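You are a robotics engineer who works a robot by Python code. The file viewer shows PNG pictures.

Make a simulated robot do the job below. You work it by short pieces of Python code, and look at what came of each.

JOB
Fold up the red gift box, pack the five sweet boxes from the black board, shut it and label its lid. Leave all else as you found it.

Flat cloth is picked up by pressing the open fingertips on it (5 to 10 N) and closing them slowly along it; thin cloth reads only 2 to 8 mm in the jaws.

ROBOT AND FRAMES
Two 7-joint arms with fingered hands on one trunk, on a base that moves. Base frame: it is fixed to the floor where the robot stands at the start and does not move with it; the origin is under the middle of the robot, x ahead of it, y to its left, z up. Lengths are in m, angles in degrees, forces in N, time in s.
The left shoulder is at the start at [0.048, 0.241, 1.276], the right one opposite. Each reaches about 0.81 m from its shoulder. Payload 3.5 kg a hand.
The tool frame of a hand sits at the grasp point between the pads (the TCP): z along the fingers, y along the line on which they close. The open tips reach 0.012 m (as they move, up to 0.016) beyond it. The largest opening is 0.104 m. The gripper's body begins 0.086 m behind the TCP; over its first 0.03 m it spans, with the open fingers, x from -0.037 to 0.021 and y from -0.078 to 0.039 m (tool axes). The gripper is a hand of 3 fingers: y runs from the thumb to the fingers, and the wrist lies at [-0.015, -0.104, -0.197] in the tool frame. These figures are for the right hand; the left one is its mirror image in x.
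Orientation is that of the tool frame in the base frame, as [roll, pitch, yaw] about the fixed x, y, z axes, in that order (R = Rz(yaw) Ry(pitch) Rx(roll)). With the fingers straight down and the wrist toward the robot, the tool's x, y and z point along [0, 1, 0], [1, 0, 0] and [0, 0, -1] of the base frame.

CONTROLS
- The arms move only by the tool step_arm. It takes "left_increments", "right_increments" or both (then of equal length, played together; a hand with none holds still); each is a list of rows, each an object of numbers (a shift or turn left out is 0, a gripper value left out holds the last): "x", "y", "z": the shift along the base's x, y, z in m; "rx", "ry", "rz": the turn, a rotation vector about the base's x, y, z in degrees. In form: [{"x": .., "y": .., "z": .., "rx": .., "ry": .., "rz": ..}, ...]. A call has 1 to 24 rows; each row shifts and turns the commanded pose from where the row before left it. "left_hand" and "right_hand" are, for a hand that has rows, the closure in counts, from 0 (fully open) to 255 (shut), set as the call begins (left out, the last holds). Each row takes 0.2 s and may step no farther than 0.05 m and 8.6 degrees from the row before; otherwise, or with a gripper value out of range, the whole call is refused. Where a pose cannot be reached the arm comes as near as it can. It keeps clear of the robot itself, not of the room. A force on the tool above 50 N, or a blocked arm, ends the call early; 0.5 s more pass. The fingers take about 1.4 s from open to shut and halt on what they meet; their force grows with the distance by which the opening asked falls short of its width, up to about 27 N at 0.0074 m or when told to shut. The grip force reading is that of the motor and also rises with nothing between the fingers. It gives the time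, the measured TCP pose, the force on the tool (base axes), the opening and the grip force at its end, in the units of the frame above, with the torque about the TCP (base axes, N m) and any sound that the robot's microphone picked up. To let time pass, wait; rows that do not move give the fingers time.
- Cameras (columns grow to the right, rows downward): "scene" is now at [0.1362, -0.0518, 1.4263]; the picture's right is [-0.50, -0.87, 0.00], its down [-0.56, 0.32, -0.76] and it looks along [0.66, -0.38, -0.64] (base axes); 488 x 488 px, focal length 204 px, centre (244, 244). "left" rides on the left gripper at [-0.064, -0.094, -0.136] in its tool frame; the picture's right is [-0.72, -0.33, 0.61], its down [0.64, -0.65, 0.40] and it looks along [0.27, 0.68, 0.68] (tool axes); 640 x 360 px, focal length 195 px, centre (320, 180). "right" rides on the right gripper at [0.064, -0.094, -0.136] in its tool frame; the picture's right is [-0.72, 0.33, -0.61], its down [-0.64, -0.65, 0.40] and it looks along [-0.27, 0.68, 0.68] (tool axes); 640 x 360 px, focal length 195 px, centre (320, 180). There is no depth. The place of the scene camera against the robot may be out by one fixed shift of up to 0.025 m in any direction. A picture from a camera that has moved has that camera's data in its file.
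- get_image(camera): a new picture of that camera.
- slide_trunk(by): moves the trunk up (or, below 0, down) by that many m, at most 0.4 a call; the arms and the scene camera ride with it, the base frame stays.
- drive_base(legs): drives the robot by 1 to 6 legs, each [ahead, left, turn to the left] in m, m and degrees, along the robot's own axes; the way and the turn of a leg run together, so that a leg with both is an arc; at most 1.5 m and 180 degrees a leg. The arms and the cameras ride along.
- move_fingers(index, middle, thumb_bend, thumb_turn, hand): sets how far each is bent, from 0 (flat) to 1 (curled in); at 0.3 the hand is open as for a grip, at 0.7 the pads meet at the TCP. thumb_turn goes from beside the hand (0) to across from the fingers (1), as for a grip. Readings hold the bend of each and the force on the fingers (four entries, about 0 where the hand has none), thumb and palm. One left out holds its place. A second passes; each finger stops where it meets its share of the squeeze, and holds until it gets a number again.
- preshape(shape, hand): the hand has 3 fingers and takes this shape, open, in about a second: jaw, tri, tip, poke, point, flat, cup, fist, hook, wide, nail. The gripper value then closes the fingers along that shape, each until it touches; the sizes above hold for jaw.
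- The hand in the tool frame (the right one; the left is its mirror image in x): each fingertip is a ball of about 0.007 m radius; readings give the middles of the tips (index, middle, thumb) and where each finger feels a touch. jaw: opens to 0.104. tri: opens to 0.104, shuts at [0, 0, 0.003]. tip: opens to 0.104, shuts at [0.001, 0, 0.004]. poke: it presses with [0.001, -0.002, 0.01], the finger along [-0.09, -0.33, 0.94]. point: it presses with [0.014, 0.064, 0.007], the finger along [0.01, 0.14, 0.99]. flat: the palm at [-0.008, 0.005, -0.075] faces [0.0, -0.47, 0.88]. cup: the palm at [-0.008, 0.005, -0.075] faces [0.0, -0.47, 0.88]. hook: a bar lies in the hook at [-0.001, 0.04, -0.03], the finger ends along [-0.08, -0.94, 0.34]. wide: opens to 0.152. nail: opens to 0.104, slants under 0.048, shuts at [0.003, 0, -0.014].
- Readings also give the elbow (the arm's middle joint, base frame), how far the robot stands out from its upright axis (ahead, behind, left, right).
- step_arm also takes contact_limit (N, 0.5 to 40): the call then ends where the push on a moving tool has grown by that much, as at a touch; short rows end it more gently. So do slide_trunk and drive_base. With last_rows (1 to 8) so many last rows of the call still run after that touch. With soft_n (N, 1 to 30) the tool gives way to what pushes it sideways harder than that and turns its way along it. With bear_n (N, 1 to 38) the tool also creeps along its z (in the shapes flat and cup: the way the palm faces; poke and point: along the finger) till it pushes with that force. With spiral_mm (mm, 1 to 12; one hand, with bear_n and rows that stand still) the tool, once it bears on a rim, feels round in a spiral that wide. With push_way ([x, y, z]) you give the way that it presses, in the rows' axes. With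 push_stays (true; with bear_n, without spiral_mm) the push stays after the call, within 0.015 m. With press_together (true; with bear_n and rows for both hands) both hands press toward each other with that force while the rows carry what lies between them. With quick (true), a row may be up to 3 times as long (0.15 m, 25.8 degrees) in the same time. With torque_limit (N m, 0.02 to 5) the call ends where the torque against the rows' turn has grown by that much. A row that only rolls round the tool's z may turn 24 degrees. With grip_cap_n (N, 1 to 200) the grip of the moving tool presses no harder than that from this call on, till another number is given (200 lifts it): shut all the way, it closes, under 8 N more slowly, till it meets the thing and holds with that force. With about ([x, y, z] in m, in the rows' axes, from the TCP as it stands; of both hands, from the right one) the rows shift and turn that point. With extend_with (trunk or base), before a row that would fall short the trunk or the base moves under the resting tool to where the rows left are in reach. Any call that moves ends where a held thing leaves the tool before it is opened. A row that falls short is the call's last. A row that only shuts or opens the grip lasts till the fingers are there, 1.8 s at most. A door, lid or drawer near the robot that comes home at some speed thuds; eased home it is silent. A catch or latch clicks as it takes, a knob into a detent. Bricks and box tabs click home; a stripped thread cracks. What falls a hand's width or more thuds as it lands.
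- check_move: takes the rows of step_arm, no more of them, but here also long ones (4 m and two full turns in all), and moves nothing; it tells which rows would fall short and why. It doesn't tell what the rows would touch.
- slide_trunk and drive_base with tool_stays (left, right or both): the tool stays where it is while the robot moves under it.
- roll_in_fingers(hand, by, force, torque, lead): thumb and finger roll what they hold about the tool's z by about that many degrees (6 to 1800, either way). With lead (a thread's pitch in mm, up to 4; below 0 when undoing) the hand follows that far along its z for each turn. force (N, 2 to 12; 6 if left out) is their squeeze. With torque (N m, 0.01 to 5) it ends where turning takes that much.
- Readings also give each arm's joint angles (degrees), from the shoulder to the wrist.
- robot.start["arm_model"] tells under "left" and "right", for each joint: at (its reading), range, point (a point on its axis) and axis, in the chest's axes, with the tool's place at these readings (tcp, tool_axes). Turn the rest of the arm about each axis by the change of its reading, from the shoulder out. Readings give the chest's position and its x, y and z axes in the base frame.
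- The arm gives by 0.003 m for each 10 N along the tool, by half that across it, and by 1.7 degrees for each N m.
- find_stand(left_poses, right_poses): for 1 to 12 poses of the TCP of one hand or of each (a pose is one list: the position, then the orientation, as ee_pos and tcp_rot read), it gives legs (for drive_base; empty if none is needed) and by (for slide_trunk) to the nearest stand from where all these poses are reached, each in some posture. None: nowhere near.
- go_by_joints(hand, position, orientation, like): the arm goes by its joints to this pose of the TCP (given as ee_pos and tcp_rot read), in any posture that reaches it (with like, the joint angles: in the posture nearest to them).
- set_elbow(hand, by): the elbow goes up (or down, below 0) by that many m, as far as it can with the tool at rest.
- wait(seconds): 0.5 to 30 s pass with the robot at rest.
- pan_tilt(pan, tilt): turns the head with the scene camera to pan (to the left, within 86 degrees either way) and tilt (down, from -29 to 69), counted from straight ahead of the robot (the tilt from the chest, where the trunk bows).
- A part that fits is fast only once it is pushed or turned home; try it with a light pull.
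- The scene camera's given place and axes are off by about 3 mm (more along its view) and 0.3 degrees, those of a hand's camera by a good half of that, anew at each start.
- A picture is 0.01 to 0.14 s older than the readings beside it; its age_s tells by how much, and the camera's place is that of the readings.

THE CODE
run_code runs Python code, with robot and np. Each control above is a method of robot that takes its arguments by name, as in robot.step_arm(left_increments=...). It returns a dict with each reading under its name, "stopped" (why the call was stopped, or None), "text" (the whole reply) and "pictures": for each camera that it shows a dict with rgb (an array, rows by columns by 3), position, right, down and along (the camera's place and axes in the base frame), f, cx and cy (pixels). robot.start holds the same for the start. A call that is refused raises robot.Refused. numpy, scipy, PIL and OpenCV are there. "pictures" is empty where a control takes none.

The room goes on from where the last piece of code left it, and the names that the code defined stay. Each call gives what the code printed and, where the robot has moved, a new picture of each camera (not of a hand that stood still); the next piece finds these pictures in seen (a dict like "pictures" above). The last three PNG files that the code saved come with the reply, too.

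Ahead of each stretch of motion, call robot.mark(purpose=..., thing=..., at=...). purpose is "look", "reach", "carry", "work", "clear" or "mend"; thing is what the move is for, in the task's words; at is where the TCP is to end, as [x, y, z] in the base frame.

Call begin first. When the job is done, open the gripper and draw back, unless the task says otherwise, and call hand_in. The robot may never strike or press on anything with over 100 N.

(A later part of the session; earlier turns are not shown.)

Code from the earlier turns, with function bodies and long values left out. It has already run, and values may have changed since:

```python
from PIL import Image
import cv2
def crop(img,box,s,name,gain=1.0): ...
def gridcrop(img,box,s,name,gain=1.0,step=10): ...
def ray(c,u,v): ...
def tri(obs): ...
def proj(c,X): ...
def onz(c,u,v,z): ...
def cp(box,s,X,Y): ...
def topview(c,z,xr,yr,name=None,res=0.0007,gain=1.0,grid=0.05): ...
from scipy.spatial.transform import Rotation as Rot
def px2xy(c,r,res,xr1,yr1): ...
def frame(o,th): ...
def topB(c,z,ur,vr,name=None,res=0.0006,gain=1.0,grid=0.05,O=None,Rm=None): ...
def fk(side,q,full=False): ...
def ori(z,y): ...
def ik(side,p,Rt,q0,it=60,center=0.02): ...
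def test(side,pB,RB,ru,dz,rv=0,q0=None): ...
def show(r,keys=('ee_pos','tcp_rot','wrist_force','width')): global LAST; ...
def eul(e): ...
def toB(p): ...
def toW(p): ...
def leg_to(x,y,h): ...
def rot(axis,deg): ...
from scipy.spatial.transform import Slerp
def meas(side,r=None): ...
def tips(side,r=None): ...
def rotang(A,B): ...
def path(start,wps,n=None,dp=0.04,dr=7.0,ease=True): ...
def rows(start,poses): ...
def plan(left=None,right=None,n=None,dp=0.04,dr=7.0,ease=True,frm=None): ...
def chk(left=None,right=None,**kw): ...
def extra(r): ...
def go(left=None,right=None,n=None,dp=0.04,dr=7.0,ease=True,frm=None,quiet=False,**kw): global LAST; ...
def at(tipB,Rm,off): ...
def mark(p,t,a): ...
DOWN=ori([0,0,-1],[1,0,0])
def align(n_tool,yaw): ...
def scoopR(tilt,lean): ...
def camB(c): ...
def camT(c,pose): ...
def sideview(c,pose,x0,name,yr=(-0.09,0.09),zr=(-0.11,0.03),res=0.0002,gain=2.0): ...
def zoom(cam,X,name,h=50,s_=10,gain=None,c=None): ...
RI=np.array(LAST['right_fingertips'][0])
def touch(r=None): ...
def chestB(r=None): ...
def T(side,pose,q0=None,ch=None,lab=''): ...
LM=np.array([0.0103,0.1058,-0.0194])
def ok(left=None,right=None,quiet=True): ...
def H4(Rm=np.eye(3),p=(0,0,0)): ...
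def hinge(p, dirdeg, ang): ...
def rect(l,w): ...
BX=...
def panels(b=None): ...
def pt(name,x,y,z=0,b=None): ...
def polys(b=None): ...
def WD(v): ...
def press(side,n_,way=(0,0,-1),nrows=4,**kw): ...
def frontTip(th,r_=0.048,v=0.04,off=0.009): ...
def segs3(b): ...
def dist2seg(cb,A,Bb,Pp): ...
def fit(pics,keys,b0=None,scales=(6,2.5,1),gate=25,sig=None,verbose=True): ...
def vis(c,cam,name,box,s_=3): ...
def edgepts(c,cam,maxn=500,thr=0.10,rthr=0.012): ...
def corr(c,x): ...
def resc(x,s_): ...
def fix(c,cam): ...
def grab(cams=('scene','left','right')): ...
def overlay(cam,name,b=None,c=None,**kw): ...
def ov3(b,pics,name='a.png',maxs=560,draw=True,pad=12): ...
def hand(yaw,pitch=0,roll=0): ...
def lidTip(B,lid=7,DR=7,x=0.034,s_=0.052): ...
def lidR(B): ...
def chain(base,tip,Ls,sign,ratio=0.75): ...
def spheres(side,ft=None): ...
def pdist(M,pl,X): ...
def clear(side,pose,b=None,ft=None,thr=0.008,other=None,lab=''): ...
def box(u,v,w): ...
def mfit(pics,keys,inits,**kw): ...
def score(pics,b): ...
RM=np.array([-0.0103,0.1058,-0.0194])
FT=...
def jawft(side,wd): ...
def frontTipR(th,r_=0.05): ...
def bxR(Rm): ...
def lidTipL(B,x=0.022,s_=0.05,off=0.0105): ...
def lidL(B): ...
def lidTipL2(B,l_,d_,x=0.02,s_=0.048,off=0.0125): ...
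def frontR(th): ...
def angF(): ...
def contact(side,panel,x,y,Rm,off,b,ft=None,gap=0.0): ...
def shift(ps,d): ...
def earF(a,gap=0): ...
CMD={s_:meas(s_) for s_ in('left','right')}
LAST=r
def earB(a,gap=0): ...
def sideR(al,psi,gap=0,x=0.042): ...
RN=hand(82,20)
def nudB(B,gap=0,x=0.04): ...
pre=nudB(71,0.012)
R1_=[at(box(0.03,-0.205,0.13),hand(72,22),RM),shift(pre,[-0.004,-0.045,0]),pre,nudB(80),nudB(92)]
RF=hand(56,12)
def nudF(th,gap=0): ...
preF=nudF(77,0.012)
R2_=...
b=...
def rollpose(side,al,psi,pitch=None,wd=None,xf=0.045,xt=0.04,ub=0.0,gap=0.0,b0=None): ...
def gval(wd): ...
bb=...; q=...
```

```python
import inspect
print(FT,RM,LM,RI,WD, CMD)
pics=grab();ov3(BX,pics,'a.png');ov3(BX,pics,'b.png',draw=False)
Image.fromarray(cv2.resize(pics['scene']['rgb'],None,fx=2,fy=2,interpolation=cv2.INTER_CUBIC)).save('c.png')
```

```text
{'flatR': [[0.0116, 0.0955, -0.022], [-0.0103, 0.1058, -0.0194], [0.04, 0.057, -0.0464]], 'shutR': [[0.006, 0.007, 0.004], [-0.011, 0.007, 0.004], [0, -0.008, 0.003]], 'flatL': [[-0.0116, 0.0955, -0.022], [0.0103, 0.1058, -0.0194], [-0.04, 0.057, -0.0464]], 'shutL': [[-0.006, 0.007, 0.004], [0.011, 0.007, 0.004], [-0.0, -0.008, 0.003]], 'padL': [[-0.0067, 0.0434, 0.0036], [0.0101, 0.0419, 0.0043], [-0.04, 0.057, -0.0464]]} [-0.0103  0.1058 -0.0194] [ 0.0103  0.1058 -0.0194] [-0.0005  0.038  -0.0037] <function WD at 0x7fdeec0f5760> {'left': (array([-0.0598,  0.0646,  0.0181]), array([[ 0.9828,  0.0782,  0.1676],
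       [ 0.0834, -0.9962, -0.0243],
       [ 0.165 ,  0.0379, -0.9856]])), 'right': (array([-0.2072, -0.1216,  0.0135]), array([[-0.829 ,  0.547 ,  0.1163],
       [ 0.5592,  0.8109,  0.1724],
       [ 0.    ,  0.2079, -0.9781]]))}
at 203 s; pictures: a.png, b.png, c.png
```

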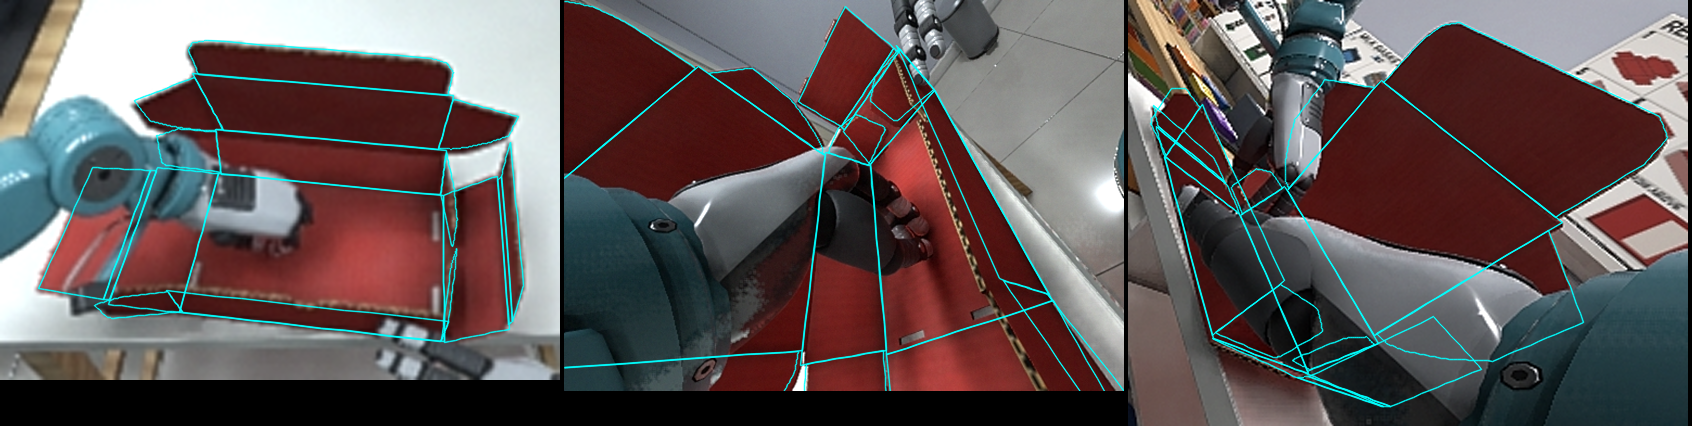

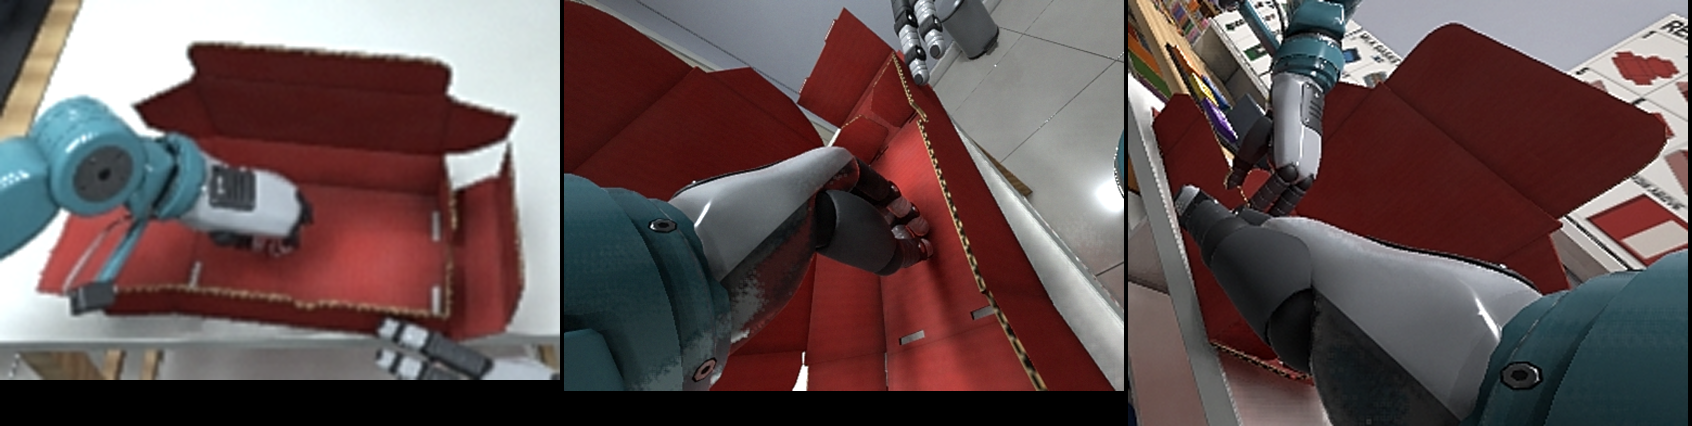

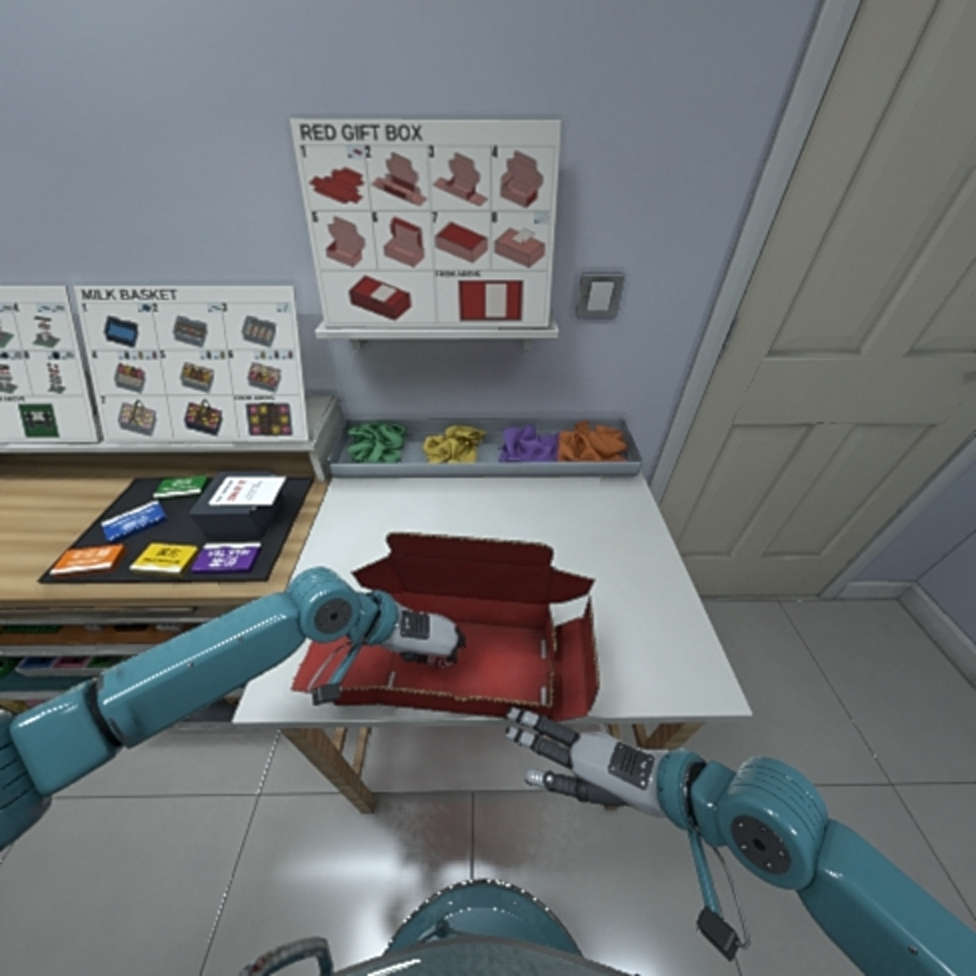

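```python
seq=[(43,49,45,.057,.045,.04),(65,58,44,.057,.045,.04),(88,68,42,.057,.045,.04),(90,90,None,None,.045,.04),(90,115,None,None,.045,.036),(90,140,None,None,.045,.032),(90,160,None,None,.045,.027),(90,178,None,None,.045,.024)]
RP=[]
for al,psi,pi,wd,xf,xt in seq:
    ps,bb,w_,p_=rollpose('right',al,psi,pi,wd,xf,xt);RP.append((ps,bb,w_,p_))
    print(al,psi,ps[0].round(3),'wd',round(w_,3),gval(w_),'pitch',round(p_))
    clear('right',ps,bb,jawft('right',w_),other=(CMD['left'],FT['shutL']))
    T('right',ps)
print(meas('right')); print(LAST['text'])
```

```text
43 49 [-0.086 -0.191  0.082] wd 0.057 115 pitch 45
 [(0, 'IR', 'indextip'), (0, 'IR', 'middletip'), (3, 'IR', 'middle2'), (4, 'IR', 'index2')]
 [  16.   30.  -12.   70.  116.  -83. -101.] e 0.0 0.0 margin 32 elbow [-0.36 -0.39  0.23] wrist [-0.11 -0.4   0.15]
65 58 [-0.081 -0.143  0.095] wd 0.057 115 pitch 44
 [(0, 'IR', 'indextip'), (0, 'IR', 'middletip'), (5, 'IR', 'middle2'), (6, 'IR', 'index2')]
 [ 16.  29. -16.  78. 113. -76. -94.] e 0.0 0.0 margin 39 elbow [-0.36 -0.38  0.22] wrist [-0.1  -0.35  0.16]
88 68 [-0.076 -0.095  0.085] wd 0.057 115 pitch 42
 [(0, 'IR', 'indextip'), (0, 'IR', 'middletip'), (3, 'FR', 'thumbtip'), (4, 'OR', 'thumbtip'), (6, 'IR', 'index2'), (6, 'IR', 'middle2'), (7, 'FR', 'thumb2')]
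 [ 18.  25. -22.  79. 109. -69. -92.] e 0.0 0.0 margin 46 elbow [-0.35 -0.36  0.21] wrist [-0.1  -0.3   0.16]
90 90 [-0.075 -0.086  0.072] wd 0.057 116 pitch 34
 [(-1, 'FR', 'thumbtip'), (0, 'IR', 'indextip'), (0, 'IR', 'middletip'), (1, 'FR', 'thumb2'), (1, 'OR', 'thumbtip'), (4, 'OR', 'thumb2'), (5, 'IR', 'index2')]
 [ 21.  28. -29.  83. 103. -63. -85.] e 0.0 0.0 margin 51 elbow [-0.34 -0.37  0.22] wrist [-0.1  -0.28  0.18]
90 115 [-0.075 -0.084  0.06 ] wd 0.049 134 pitch 21
 [(-2, 'FR', 'thumbtip'), (-1, 'FR', 'thumb2'), (0, 'IR', 'indextip'), (0, 'IR', 'middletip'), (0, 'OR', 'thumbtip'), (2, 'OR', 'thumb2'), (5, 'BR', 'thumbtip')]
 [ 26.  32. -39.  88.  91. -58. -70.] e 0.0 0.0 margin 55 elbow [-0.32 -0.38  0.24] wrist [-0.09 -0.25  0.21]
90 140 [-0.075 -0.086  0.048] wd 0.038 163 pitch 9
 [(-2, 'FR', 'thumb2'), (-2, 'FR', 'thumbtip'), (0, 'IR', 'indextip'), (0, 'IR', 'middletip'), (0, 'OR', 'thumbtip'), (1, 'OR', 'thumb2'), (4, 'BR', 'thumbtip')]
 [ 31.  31. -44.  91.  76. -61. -56.] e 0.0 0.0 margin 53 elbow [-0.31 -0.38  0.24] wrist [-0.09 -0.22  0.23]
90 160 [-0.075 -0.091  0.039] wd 0.025 193 pitch 2
 [(-3, 'FR', 'thumbtip'), (-2, 'FR', 'thumb2'), (0, 'IR', 'indextip'), (0, 'IR', 'middletip'), (0, 'OR', 'thumbtip'), (1, 'OR', 'thumb2'), (2, 'FR', 'thumb1')]
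 [ 33.  29. -47.  91.  69. -64. -50.] e 0.0 0.0 margin 51 elbow [-0.3  -0.37  0.25] wrist [-0.09 -0.2   0.23]
90 178 [-0.076 -0.096  0.032] wd 0.012 225 pitch -4
 [(-3, 'FR', 'thumb2'), (-3, 'FR', 'thumbtip'), (0, 'FR', 'thumb1'), (0, 'IR', 'indextip'), (0, 'IR', 'middletip'), (0, 'OR', 'thumb2'), (0, 'OR', 'thumbtip')]
 [ 35.  28. -49.  91.  63. -68. -45.] e 0.0 0.0 margin 47 elbow [-0.29 -0.36  0.25] wrist [-0.09 -0.18  0.24]
(array([-0.2096, -0.1218,  0.0111]), array([[-0.8344,  0.5412,  0.1047],
       [ 0.5512,  0.8186,  0.1616],
       [ 0.0017,  0.1925, -0.9813]]))
time_s: 203.3
left_ee_pos: [0.4961, -0.3035, 0.8165]
left_tcp_rot: [177.7, -9.3, 10.6]
left_wrist_force: [-1.4, -0.7, 14.9]
left_still pressing with: 16
left_wrist_torque: [-0.08, 0.09, 0.02]
left_width: 0.0042
left_finger_force: 0.1
left_shape: jaw
left_bend: [0.69, 0.69, 0.68, 1.0]
left_finger forces: [11.5, 0.0, 0.0, 0.1, 4.0, 0.0]
left_fingertips: [[-0.0063, 0.0077, 0.004], [0.0104, 0.0087, 0.0036], [0.0004, -0.0096, 0.0024]]
left_touch: [[-0.0098, 0.0094, 0.0116], -, [-0.0029, -0.0138, 0.0126]]
left_joint angles: [39.3, 30.6, -62.5, 89.5, 65.6, -47.9, -47.7]
left_elbow: [0.2491, -0.0234, 1.0586]
right_ee_pos: [0.3665, -0.5044, 0.8091]
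right_tcp_rot: [168.9, -0.1, 152.5]
right_wrist_force: [-1.2, -0.6, 0.5]
right_wrist_torque: [-0.08, 0.0, 0.13]
right_width: 0.0958
right_finger_force: 0.2
right_shape: flat
right_bend: [0.0, 0.01, 0.7, 0.0]
right_finger forces: [0.0, 1.2, 0.1, 0.0, 0.0, 0.0]
right_fingertips: [[0.0121, 0.0966, -0.0252], [-0.0085, 0.1049, -0.0185], [0.0403, 0.0576, -0.0465]]
right_touch: [-, [-0.0146, 0.1131, -0.0171], -]
right_joint angles: [-13.8, 36.2, -26.8, 120.2, 42.7, -41.4, -29.3]
right_elbow: [0.1105, -0.8185, 1.0308]
right joints allow a turn about the tool's z of: [50.0, -260.0]
trunk travel left (down, up): [-0.372, 0.382]
robot x, y, heading: [0.0737, -0.4105, 5.7]
stands out: [0.467, 0.24, 0.448, 0.482]
chest position: [0.1008, -0.409, 1.2769]
chest axes: [[0.9919, 0.1015, -0.0762], [-0.1018, 0.9948, 0.0002], [0.0758, 0.0076, 0.9971]]
head pan, tilt: [-0.1, 42.1]
at 203 s; pictures: none, as the robot has not moved
```

```python
CMD['right']=meas('right')
p0=CMD['right']
w1=(p0[0]+[-0.02,-0.03,0.025],hand(60,18))
pre=rollpose('right',43,49,45,.057,gap=0.012)[0]
w2=(np.array([-0.17,-0.215,0.07]),hand(74,36))
w3=shift(pre,(-0.015,-0.018,0))
for w in path(w1,[w2,w3,pre],dp=0.025): clear('right',w,BX,jawft('right',0.08),thr=0.012)
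print(ok(None,[w1,w2,w3,pre]))
mark('reach','right side wall of the red gift box',pre[0])
go(None,[w1],quiet=True)
r=robot.preshape(shape='jaw',hand='right');show(r)
go(None,[w2,w3,pre],right_hand=115)
pics=grab();ov3(BX,pics,'a.png')
```

```text
[]
 []
 []
 []
 []
 []
 []
 []
 [(6, 'IR', 'indextip'), (6, 'IR', 'middletip'), (8, 'IR', 'middle2'), (10, 'IR', 'index2')]
True
  >> right joints allow a turn about the tool's z of: [60.0, -260.0]
t 205.2 stopped: None
L B [-0.059   0.0658  0.0183] z [ 0.16 -0.02 -0.99] y [ 0.08 -1.    0.03] F [-0.9 -0.  14.3] w 0.0064 ff [9.9, 0.1, 0.0, 0.1, 5.2, 0.0] q [ 39.  31. -62.  90.  65. -48. -48.]
R B [-0.2296 -0.1514  0.0367] z [ 0.16  0.27 -0.95] y [0.48 0.82 0.31] F [ 0.1 -0.4  0.3] w 0.0971 ff [0.0, 0.1, 0.1, 0.0, 0.0, 0.0] q [-19.  51. -27. 123.  62. -25. -41.]
  >> right joints allow a turn about the tool's z of: [70.0, -90.0]
right err mm [-0.5  1.7  1.3] deg 0.4
t 207.4 stopped: None
L B [-0.0595  0.066   0.0184] z [ 0.16 -0.02 -0.99] y [ 0.08 -1.    0.03] F [-0.4  1.1 15.4] w 0.0051 ff [5.5, 0.0, 0.1, 0.0, 9.6, 0.0] q [ 39.  31. -62.  90.  65. -48. -48.]
R B [-0.088  -0.2009  0.0833] z [ 0.07  0.7  -0.71] y [0.08 0.7  0.71] F [ 0.4 -0.1 -0.1] w 0.0567 ff [0.0, 0.0, 0.0, 0.1, 0.0, 0.0] q [  19.   37.  -22.   69.  126.  -78. -104.]
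at 207 s; pictures: scene, right, a.png
```

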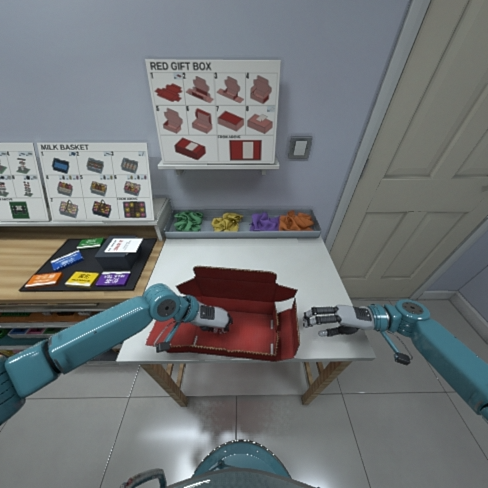

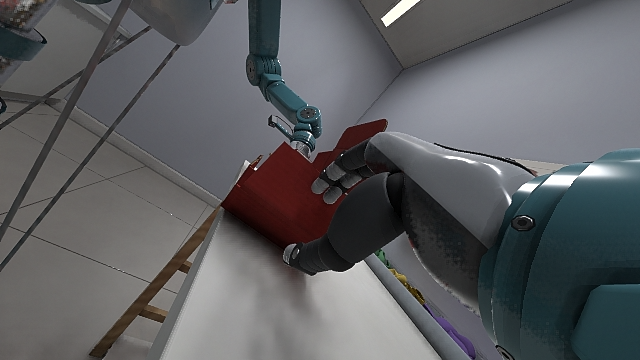

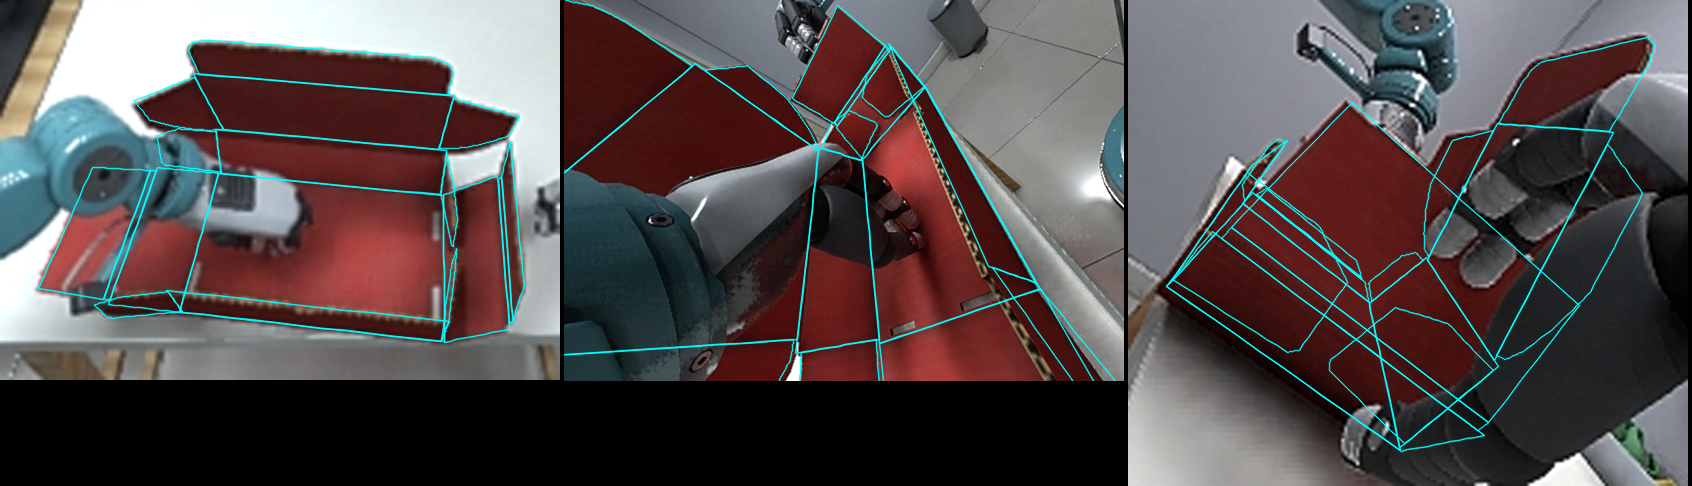

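```python
b=fit(pics,['u','v','yaw','F','B','OR','IR','FR','BR']);BX.update(b)
RP=[rollpose('right',*s) for s in seq]
mark('work','right side wall of the red gift box',RP[3][0][0])
r=go(None,[RP[0][0],RP[1][0],RP[2][0],RP[3][0]],dp=0.014,dr=4,right_hand=116)
BX.update(OR=90,SR=45,IR=45)
pics=grab();ov3(BX,pics,'a.png');ov3(BX,pics,'b.png',draw=False)
```

```text
{'u': -0.061, 'v': 0.0197, 'yaw': -7.0, 'F': 86.7, 'B': 79.6, 'OR': 39.7, 'IR': 24.3, 'FR': 85.8, 'BR': 79.1} inl [0.66, 0.33, 0.47] cost 1061.5
  >> right joints allow a turn about the tool's z of: [30.0, -130.0]
right err mm [-0.5 -1.5  2. ] deg 0.3
t 210.3 stopped: None
L B [-0.0593  0.065   0.0174] z [ 0.16 -0.02 -0.99] y [ 0.08 -1.    0.04] F [-2.5  1.8 18.3] w 0.0051 ff [7.3, 0.0, 0.0, 0.0, 11.1, 0.0] q [ 39.  30. -62.  90.  65. -48. -48.]
R B [-0.0766 -0.0845  0.0735] z [ 0.07  0.56 -0.83] y [0.1  0.82 0.56] F [ 0.3 -0.9  1.5] w 0.0575 ff [1.2, 0.1, 0.0, 0.1, 0.0, 0.0] q [ 23.  32. -35.  84. 108. -57. -86.]
at 210 s; pictures: scene, right, a.png, b.png
```

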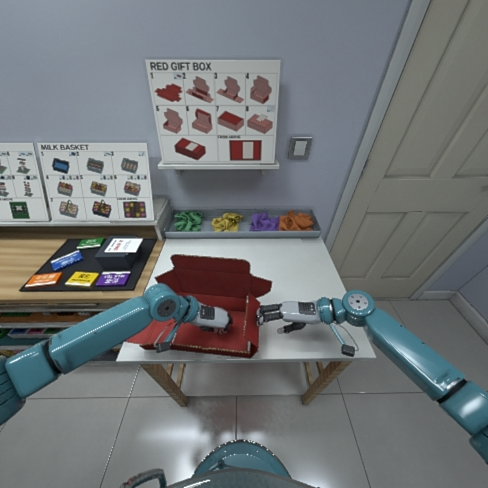

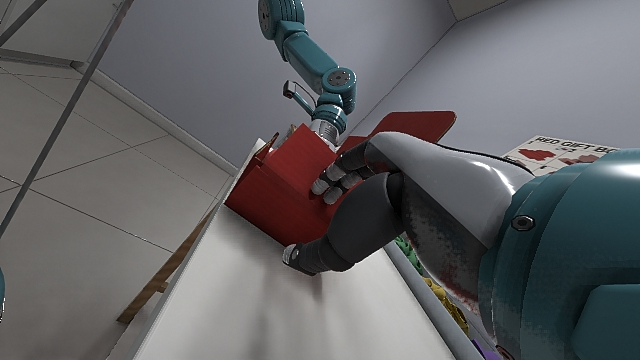

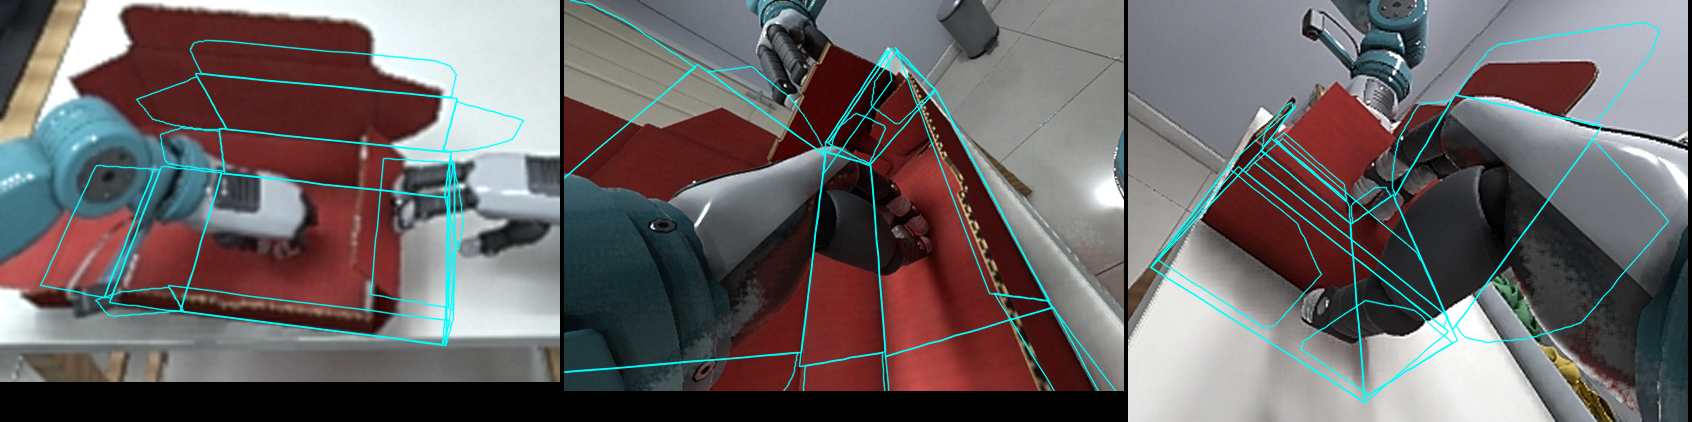

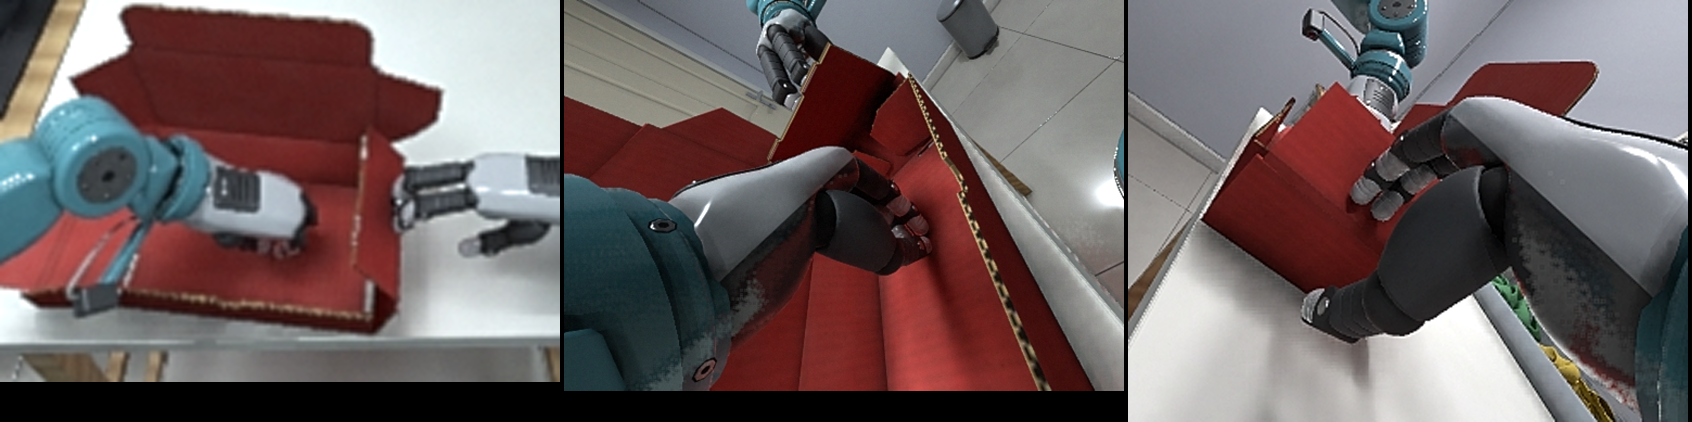

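```python
b=mfit(pics,['u','v','yaw','F','B','lid','OR','IR','FR','BR'],[dict(u=-0.05,v=0.075,yaw=-5,OR=70,SR=30,IR=30),dict(u=-0.05,v=0.07,yaw=-6,OR=65,SR=35,IR=35,B=75),dict(u=-0.052,v=0.08,yaw=-4,OR=75,SR=30,IR=30,B=72,lid=22)])
ov3(b,pics,'a.png');print(LAST['text'])
```

```text
{'u': -0.0519, 'v': 0.0845, 'yaw': -6.5, 'F': 81.3, 'B': 77.2, 'lid': 20.3, 'OR': 67.5, 'IR': 27.0, 'FR': 88.3, 'BR': 96.7} [1224, 3212, 1347]
{'u': -0.0519, 'v': 0.0846, 'yaw': -6.5, 'F': 81.4, 'B': 77.4, 'lid': 20.0, 'OR': 67.4, 'IR': 21.9, 'FR': 84.0, 'BR': 59.9} [1246, 3162, 1352]
{'u': -0.0519, 'v': 0.0846, 'yaw': -6.5, 'F': 81.3, 'B': 77.2, 'lid': 20.4, 'OR': 67.5, 'IR': 27.2, 'FR': 88.0, 'BR': 96.8} [1231, 3211, 1334]
time_s: 210.3
left_ee_pos: [0.4967, -0.303, 0.8154]
left_tcp_rot: [177.8, -9.2, 10.8]
left_wrist_force: [-2.7, 1.5, 18.3]
left_still pressing with: 16
left_wrist_torque: [0.07, 0.11, 0.03]
left_width: 0.0051
left_finger_force: 0.0
left_shape: jaw
left_bend: [0.7, 0.69, 0.68, 1.0]
left_finger forces: [7.3, 0.0, 0.0, 0.0, 11.1, 0.0]
left_fingertips: [[-0.0058, 0.0088, 0.003], [0.0104, 0.0087, 0.0036], [0.0007, -0.0085, 0.0021]]
left_touch: [[-0.0099, 0.0082, 0.0109], -, [-0.0039, -0.011, 0.0123]]
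left_joint angles: [39.2, 30.5, -62.5, 89.5, 65.4, -47.9, -47.5]
left_elbow: [0.2497, -0.0207, 1.0585]
right_ee_pos: [0.4949, -0.4535, 0.8715]
right_tcp_rot: [145.7, -0.2, 178.8]
right_wrist_force: [0.4, -0.9, 1.5]
right_wrist_torque: [0.07, 0.01, -0.01]
right_width: 0.0575
right_finger_force: 0.0
right_shape: jaw
right_bend: [0.48, 0.48, 0.48, 1.0]
right_finger forces: [1.2, 0.1, 0.0, 0.1, 0.0, 0.0]
right_fingertips: [[0.0058, 0.0355, 0.0038], [-0.0108, 0.036, 0.0042], [0.0001, -0.0374, 0.003]]
right_touch: [[0.0098, 0.037, 0.0127], -, -]
right_joint angles: [22.6, 31.7, -35.2, 83.6, 108.5, -57.0, -85.9]
right_elbow: [0.2659, -0.7802, 1.0307]
right joints allow a turn about the tool's z of: [30.0, -130.0]
trunk travel left (down, up): [-0.372, 0.382]
robot x, y, heading: [0.0737, -0.4105, 5.7]
stands out: [0.466, 0.24, 0.447, 0.461]
chest position: [0.1001, -0.4091, 1.2784]
chest axes: [[0.9919, 0.1016, -0.0759], [-0.1019, 0.9948, 0.0], [0.0756, 0.0077, 0.9971]]
head pan, tilt: [-0.1, 42.1]
at 210 s; pictures: a.png
```

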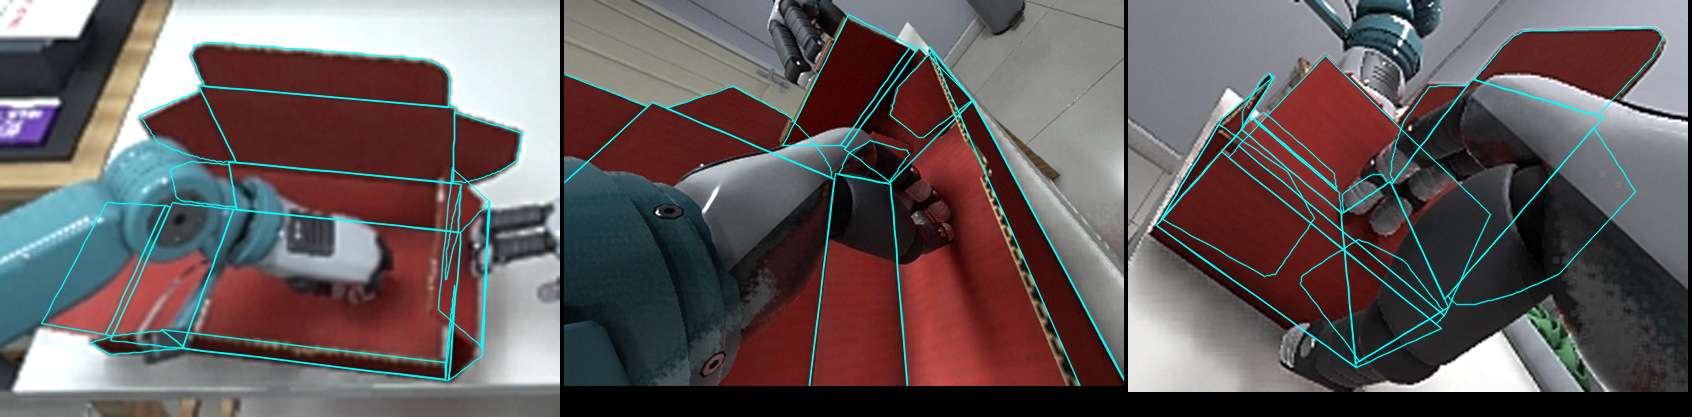

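```python
BX.update(b);BX.update(FR=88,BR=85)
def fpinch(side,v,roll,F=88,h=0.045,pitch=0,b=None):
    b=dict(BX if b is None else b,F=F)
    p=pt('F',h,-v,0,b)
    return (p,rot([0,0,1],b['yaw'])@rot([0,1,0],-pitch)@rot([1,0,0],roll)@DOWN)
for v in(0.04,0.07):
  for roll in(0,-15,-30,-40):
    ps=fpinch('left',v,roll)
    T('left',ps,lab=f'{v} {roll} {ps[0].round(3)}')
    clear('left',ps,dict(BX,F=88),jawft('left',0.03),other=(rollpose('right',90,140,None,None,.045,.032)[0],jawft('right',0.038)))
print(meas('left'))
```

```text
0.04 0 [-0.118  0.132  0.049] [  6.  26. -39. 122.  -3. -77.  41.] e 0.0 0.0 margin 22 elbow [-0.41  0.36  0.2 ] wrist [-0.22  0.14  0.25]
 []
0.04 -15 [-0.118  0.132  0.049] [  3.  33. -34. 121.  14. -62.  44.] e 0.0 0.0 margin 23 elbow [-0.43  0.39  0.22] wrist [-0.22  0.19  0.24]
 []
0.04 -30 [-0.118  0.132  0.049] [  0.  39. -30. 116.  32. -44.  42.] e 0.0 0.0 margin 28 elbow [-0.44  0.42  0.23] wrist [-0.21  0.24  0.22]
 []
0.04 -40 [-0.118  0.132  0.049] [  1.  43. -31. 111.  48. -32.  36.] e 0.0 0.0 margin 33 elbow [-0.43  0.43  0.25] wrist [-0.21  0.27  0.2 ]
 []
0.07 0 [-0.115  0.162  0.049] [  5.  31. -37. 123.   2. -74.  41.] e 0.0 0.0 margin 21 elbow [-0.42  0.38  0.21] wrist [-0.22  0.17  0.25]
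 []
0.07 -15 [-0.115  0.162  0.049] [  2.  38. -31. 121.  18. -58.  44.] e 0.0 0.0 margin 23 elbow [-0.43  0.42  0.23] wrist [-0.21  0.22  0.24]
 []
0.07 -30 [-0.115  0.162  0.049] [  0.  44. -29. 115.  38. -40.  40.] e 0.0 0.0 margin 29 elbow [-0.43  0.44  0.25] wrist [-0.21  0.27  0.22]
 []
0.07 -40 [-0.115  0.162  0.049] [  2.  49. -32. 109.  56. -28.  32.] e 0.0 0.0 margin 35 elbow [-0.43  0.46  0.27] wrist [-0.2  0.3  0.2]
 []
(array([-0.0593,  0.065 ,  0.0174]), array([[ 0.9836,  0.0784,  0.1624],
       [ 0.0835, -0.9962, -0.0247],
       [ 0.1599,  0.0379, -0.9864]]))
at 210 s; pictures: none, as the robot has not moved
```

```python
CMD['left']=meas('left');p0=CMD['left']
PL=fpinch('left',0.045,-22,F=83,h=0.046)
sl=Slerp([0,1],Rot.from_matrix([p0[1],PL[1]]))
w1=(p0[0]+[-0.003,0.012,0.03],sl(0.05).as_matrix())
w2=(np.array([-0.085,0.115,0.095]),sl(0.45).as_matrix())
w3=(PL[0]+[0,0.004,0.048],PL[1])
for w in path(p0,[w1,w2,w3],dp=0.025,dr=12): clear('left',w,BX,jawft('left',0.02),thr=0.012,other=(meas('right'),None))
print(ok([w1,w2,w3]))
mark('reach','front wall of the red gift box',PL[0])
go([w1,w2,w3],None,left_hand=175)
pics=grab();b=fit(pics,['u','v','yaw','F','B','lid','OR','IR']);ov3(b,pics,'a.png')
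```

```text
[(11, 'base', 'indextip'), (11, 'base', 'thumbtip')]
 []
 []
 []
 []
 []
 []
 []
 []
True
  >> left joints allow a turn about the tool's z of: [220.0, -70.0]
left err mm [-0.9  2.8 -9.8] deg 0.4
t 213.5 stopped: None
L B [-0.1226  0.1445  0.0876] z [-0.05 -0.37 -0.93] y [ 0.99 -0.12 -0.  ] F [ 0.3 -0.5 -0.1] w 0.0324 ff [0.0, 0.0, 0.1, 0.0, 0.0, 0.0] q [  3.  41. -30. 127.  26. -59.  47.]
R B [-0.0757 -0.0832  0.0715] z [ 0.07  0.56 -0.83] y [0.1  0.82 0.56] F [-0.3 -0.8  0.4] w 0.0575 ff [0.4, 0.0, 0.0, 0.0, 0.0, 0.0] q [ 23.  32. -35.  84. 108. -57. -86.]
{'u': -0.0502, 'v': 0.0983, 'yaw': -7.3, 'F': 81.4, 'B': 77.8, 'lid': 18.9, 'OR': 57.4, 'IR': 27.8} inl [0.8, 0.36, 0.52] cost 959.9
at 214 s; pictures: scene, left, a.png
```

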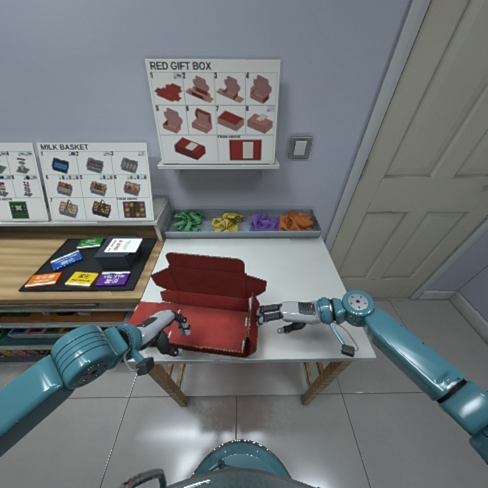

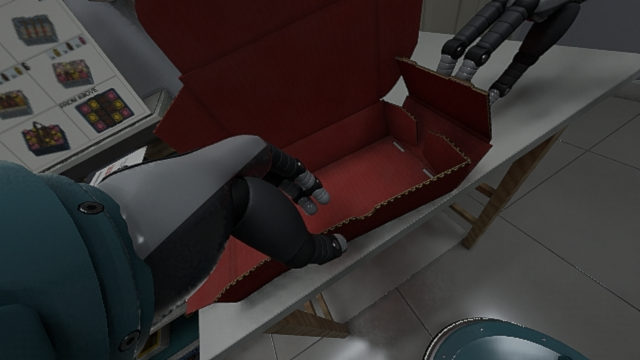

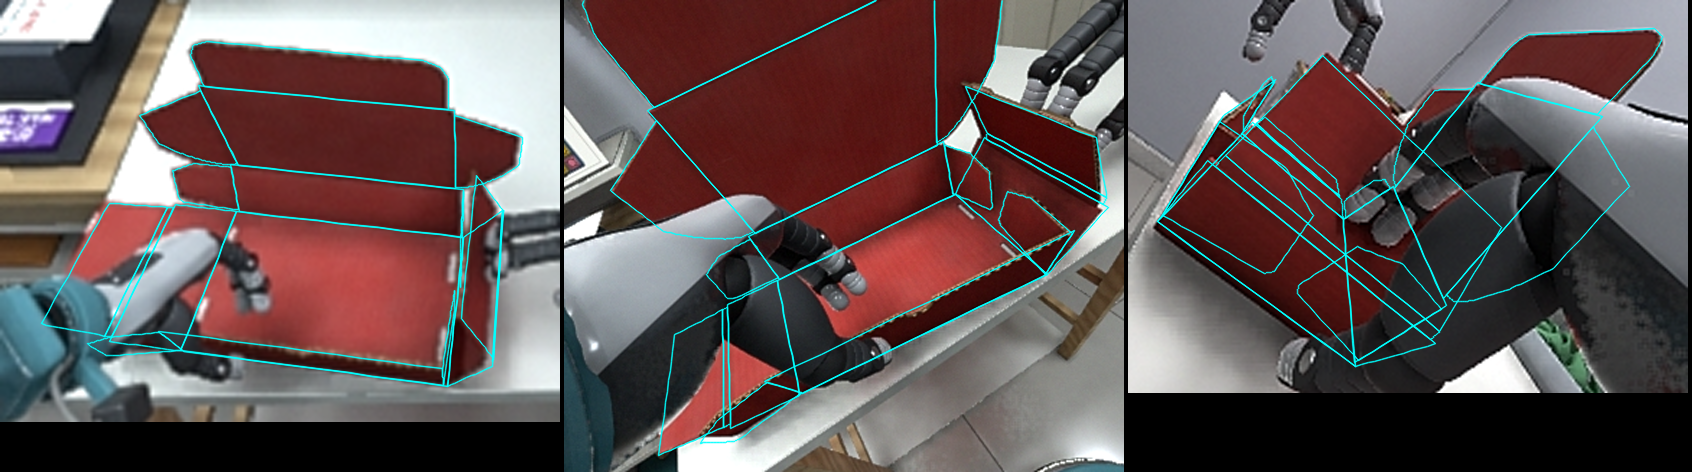

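```python
BX.update(b);CMD['left']=meas('left')
PL=fpinch('left',0.035,-22,F=BX['F'],h=0.046);print(PL[0])
go([PL],None,quiet=True)
mark('work','front wall of the red gift box',PL[0])
r=robot.step_arm(left_increments=[{'x':0}]*2,left_hand=255);show(r);extra(r);touch(r)
pics=grab();b=fit(pics,['u','v','yaw','F','B','lid','OR','IR','FR','BR']);ov3(b,pics,'a.png')
zoom('left',box(0,-0.12,0.05),'b.png',h=75,s_=7,c=pics['left']);
```

```text
[-0.1218  0.1427  0.0492]
  >> left joints allow a turn about the tool's z of: [30.0, -80.0]
t 216.4 stopped: None
L B [-0.1225  0.1411  0.051 ] z [-0.05 -0.37 -0.93] y [ 0.99 -0.13  0.  ] F [ 0.4 -0.   0.4] w 0.0001 ff [17.9, 6.5, 0.0, 0.0, 24.1, 0.0] q [  1.  39. -32. 120.  23. -53.  45.]
R B [-0.0756 -0.0833  0.0714] z [ 0.07  0.56 -0.83] y [0.1  0.82 0.56] F [0.2 0.1 0.9] w 0.0571 ff [0.4, 0.1, 0.0, 0.0, 0.0, 0.0] q [ 23.  32. -35.  84. 108. -57. -86.]
  >> left joints allow a turn about the tool's z of: [30.0, -80.0]
['left_touch: [[-0.006, 0.0, 0.0044], [0.0128, 0.0001, 0.004], [0.0009, -0.0045, 0.0011]]', 'right_touch: [[0.0094, 0.0375, 0.0116], -, -]']
{'u': -0.0545, 'v': 0.0989, 'yaw': -6.7, 'F': 80.5, 'B': 79.1, 'lid': 16.8, 'OR': 56.5, 'IR': 25.0, 'FR': 85.8, 'BR': 83.1} inl [0.67, 0.42, 0.46] cost 912.0
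at 216 s; pictures: scene, left, a.png, b.png
```

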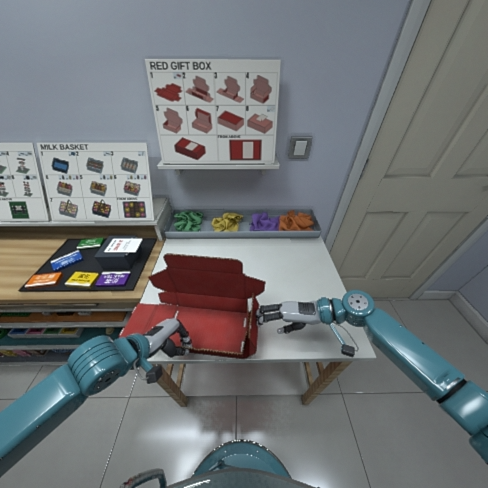

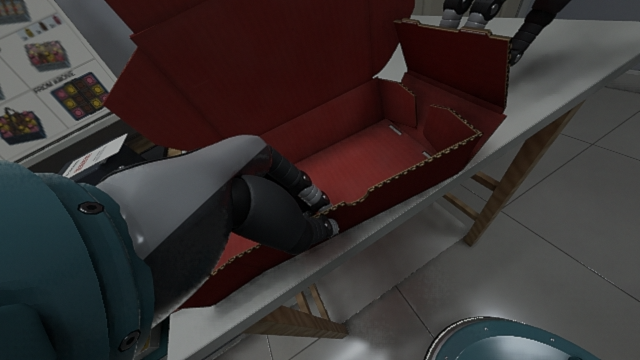

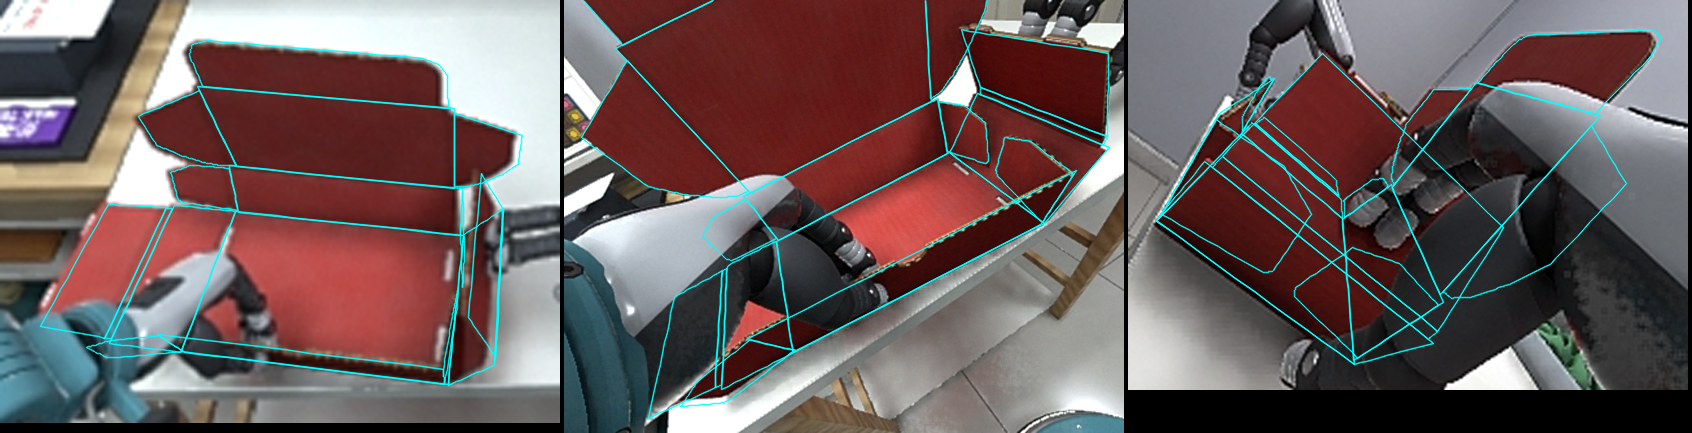

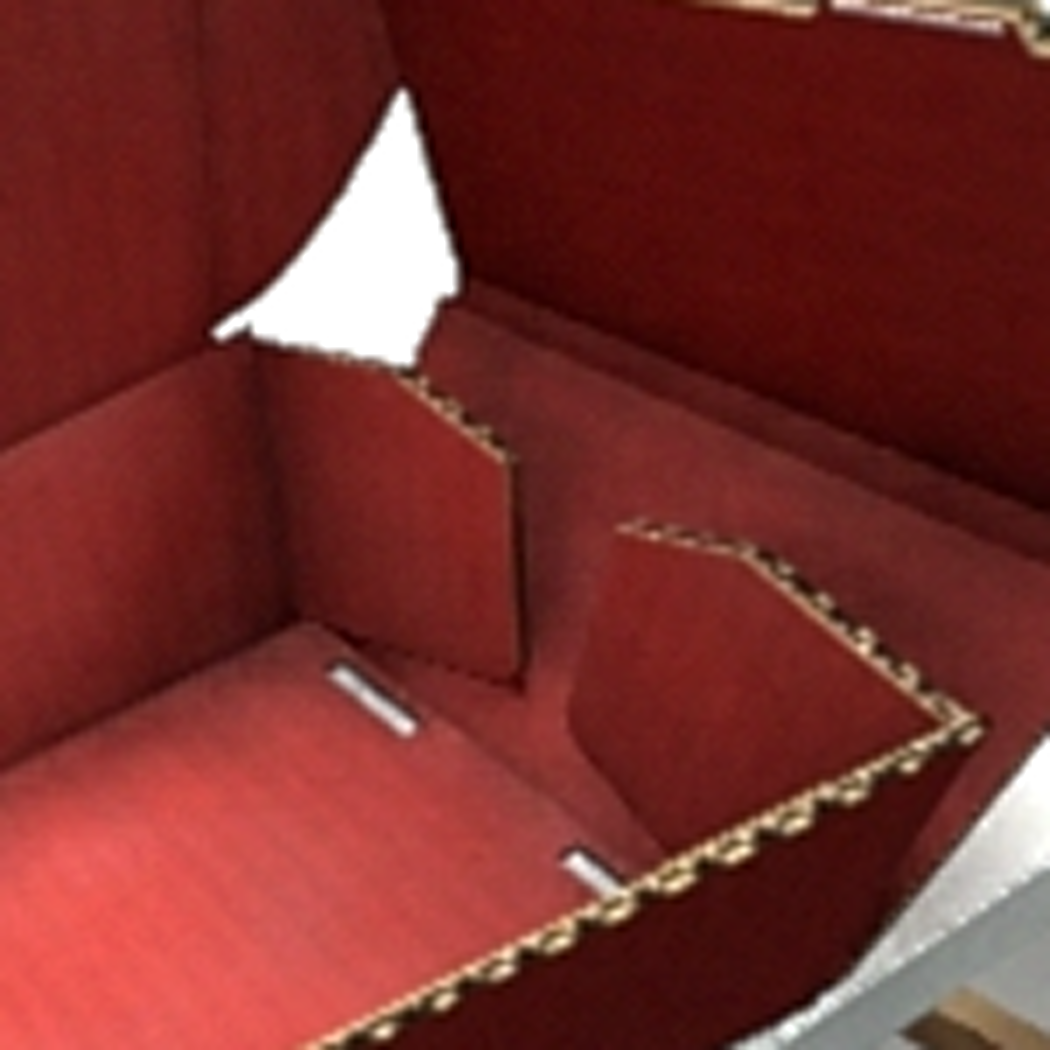

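```python
BX.update(b);CMD['right']=meas('right')
seq2=[(66,57,38,.057,.038,.04),(88,68,39,.057,.043,.04),(90,90,None,None,.045,.04)]
RP=[rollpose('right',*s) for s in seq2]
for q in RP: print(q[0][0].round(3));clear('right',q[0],q[1],jawft('right',q[2]),other=(meas('left'),None))
print(ok(None,[q[0] for q in RP]))
mark('work','right side wall of the red gift box',RP[-1][0][0])
r=go(None,[q[0] for q in RP],dp=0.011,dr=4)
pics=grab();b=mfit(pics,['u','v','yaw','F','B','lid','OR','IR'],[dict(OR=88,SR=45,IR=45,FR=90,BR=90),dict(OR=80,SR=35,IR=35,FR=90,BR=90,v=0.11)]);ov3(b,pics,'a.png')
zoom('left',box(0,-0.10,0.05),'b.png',h=75,s_=7,c=pics['left']);
```

```text
[-0.076 -0.066  0.093]
 [(0, 'IR', 'indextip'), (0, 'IR', 'middletip'), (5, 'IR', 'middle2'), (6, 'IR', 'index2')]
[-0.07  -0.016  0.086]
 [(0, 'IR', 'indextip'), (0, 'IR', 'middletip'), (6, 'IR', 'index2'), (6, 'IR', 'middle2')]
[-0.069 -0.004  0.072]
 [(0, 'IR', 'indextip'), (0, 'IR', 'middletip'), (1, 'OR', 'thumbtip'), (2, 'FR', 'thumbtip'), (4, 'OR', 'thumb2'), (5, 'FR', 'thumb2'), (5, 'IR', 'index2')]
True
  >> right joints allow a turn about the tool's z of: [30.0, -140.0]
right err mm [ 0.8 -1.1  0.9] deg 0.3
t 218.7 stopped: None
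L B [-0.1225  0.1413  0.051 ] z [-0.05 -0.37 -0.93] y [ 0.99 -0.13 -0.  ] F [-0.2  1.5  0.4] w 0.0001 ff [18.9, 5.9, 0.0, 0.0, 24.3, 0.0] q [  1.  39. -32. 120.  23. -53.  45.]
R B [-0.0683 -0.005   0.0724] z [ 0.07  0.56 -0.83] y [0.09 0.82 0.56] F [-0.1 -0.7  0.9] w 0.0571 ff [0.0, 1.3, 0.0, 0.0, 0.0, 0.0] q [ 26.  23. -41.  82. 100. -52. -80.]
{'u': -0.0561, 'v': 0.1001, 'yaw': -6.8, 'F': 82.1, 'B': 76.6, 'lid': 18.9, 'OR': 90.1, 'IR': 35.8} [1415, 3003, 1544]
{'u': -0.0561, 'v': 0.1004, 'yaw': -6.9, 'F': 82.2, 'B': 76.6, 'lid': 18.9, 'OR': 91.2, 'IR': 45.1} [1431, 3101, 1543]
at 219 s; pictures: scene, right, a.png, b.png
```

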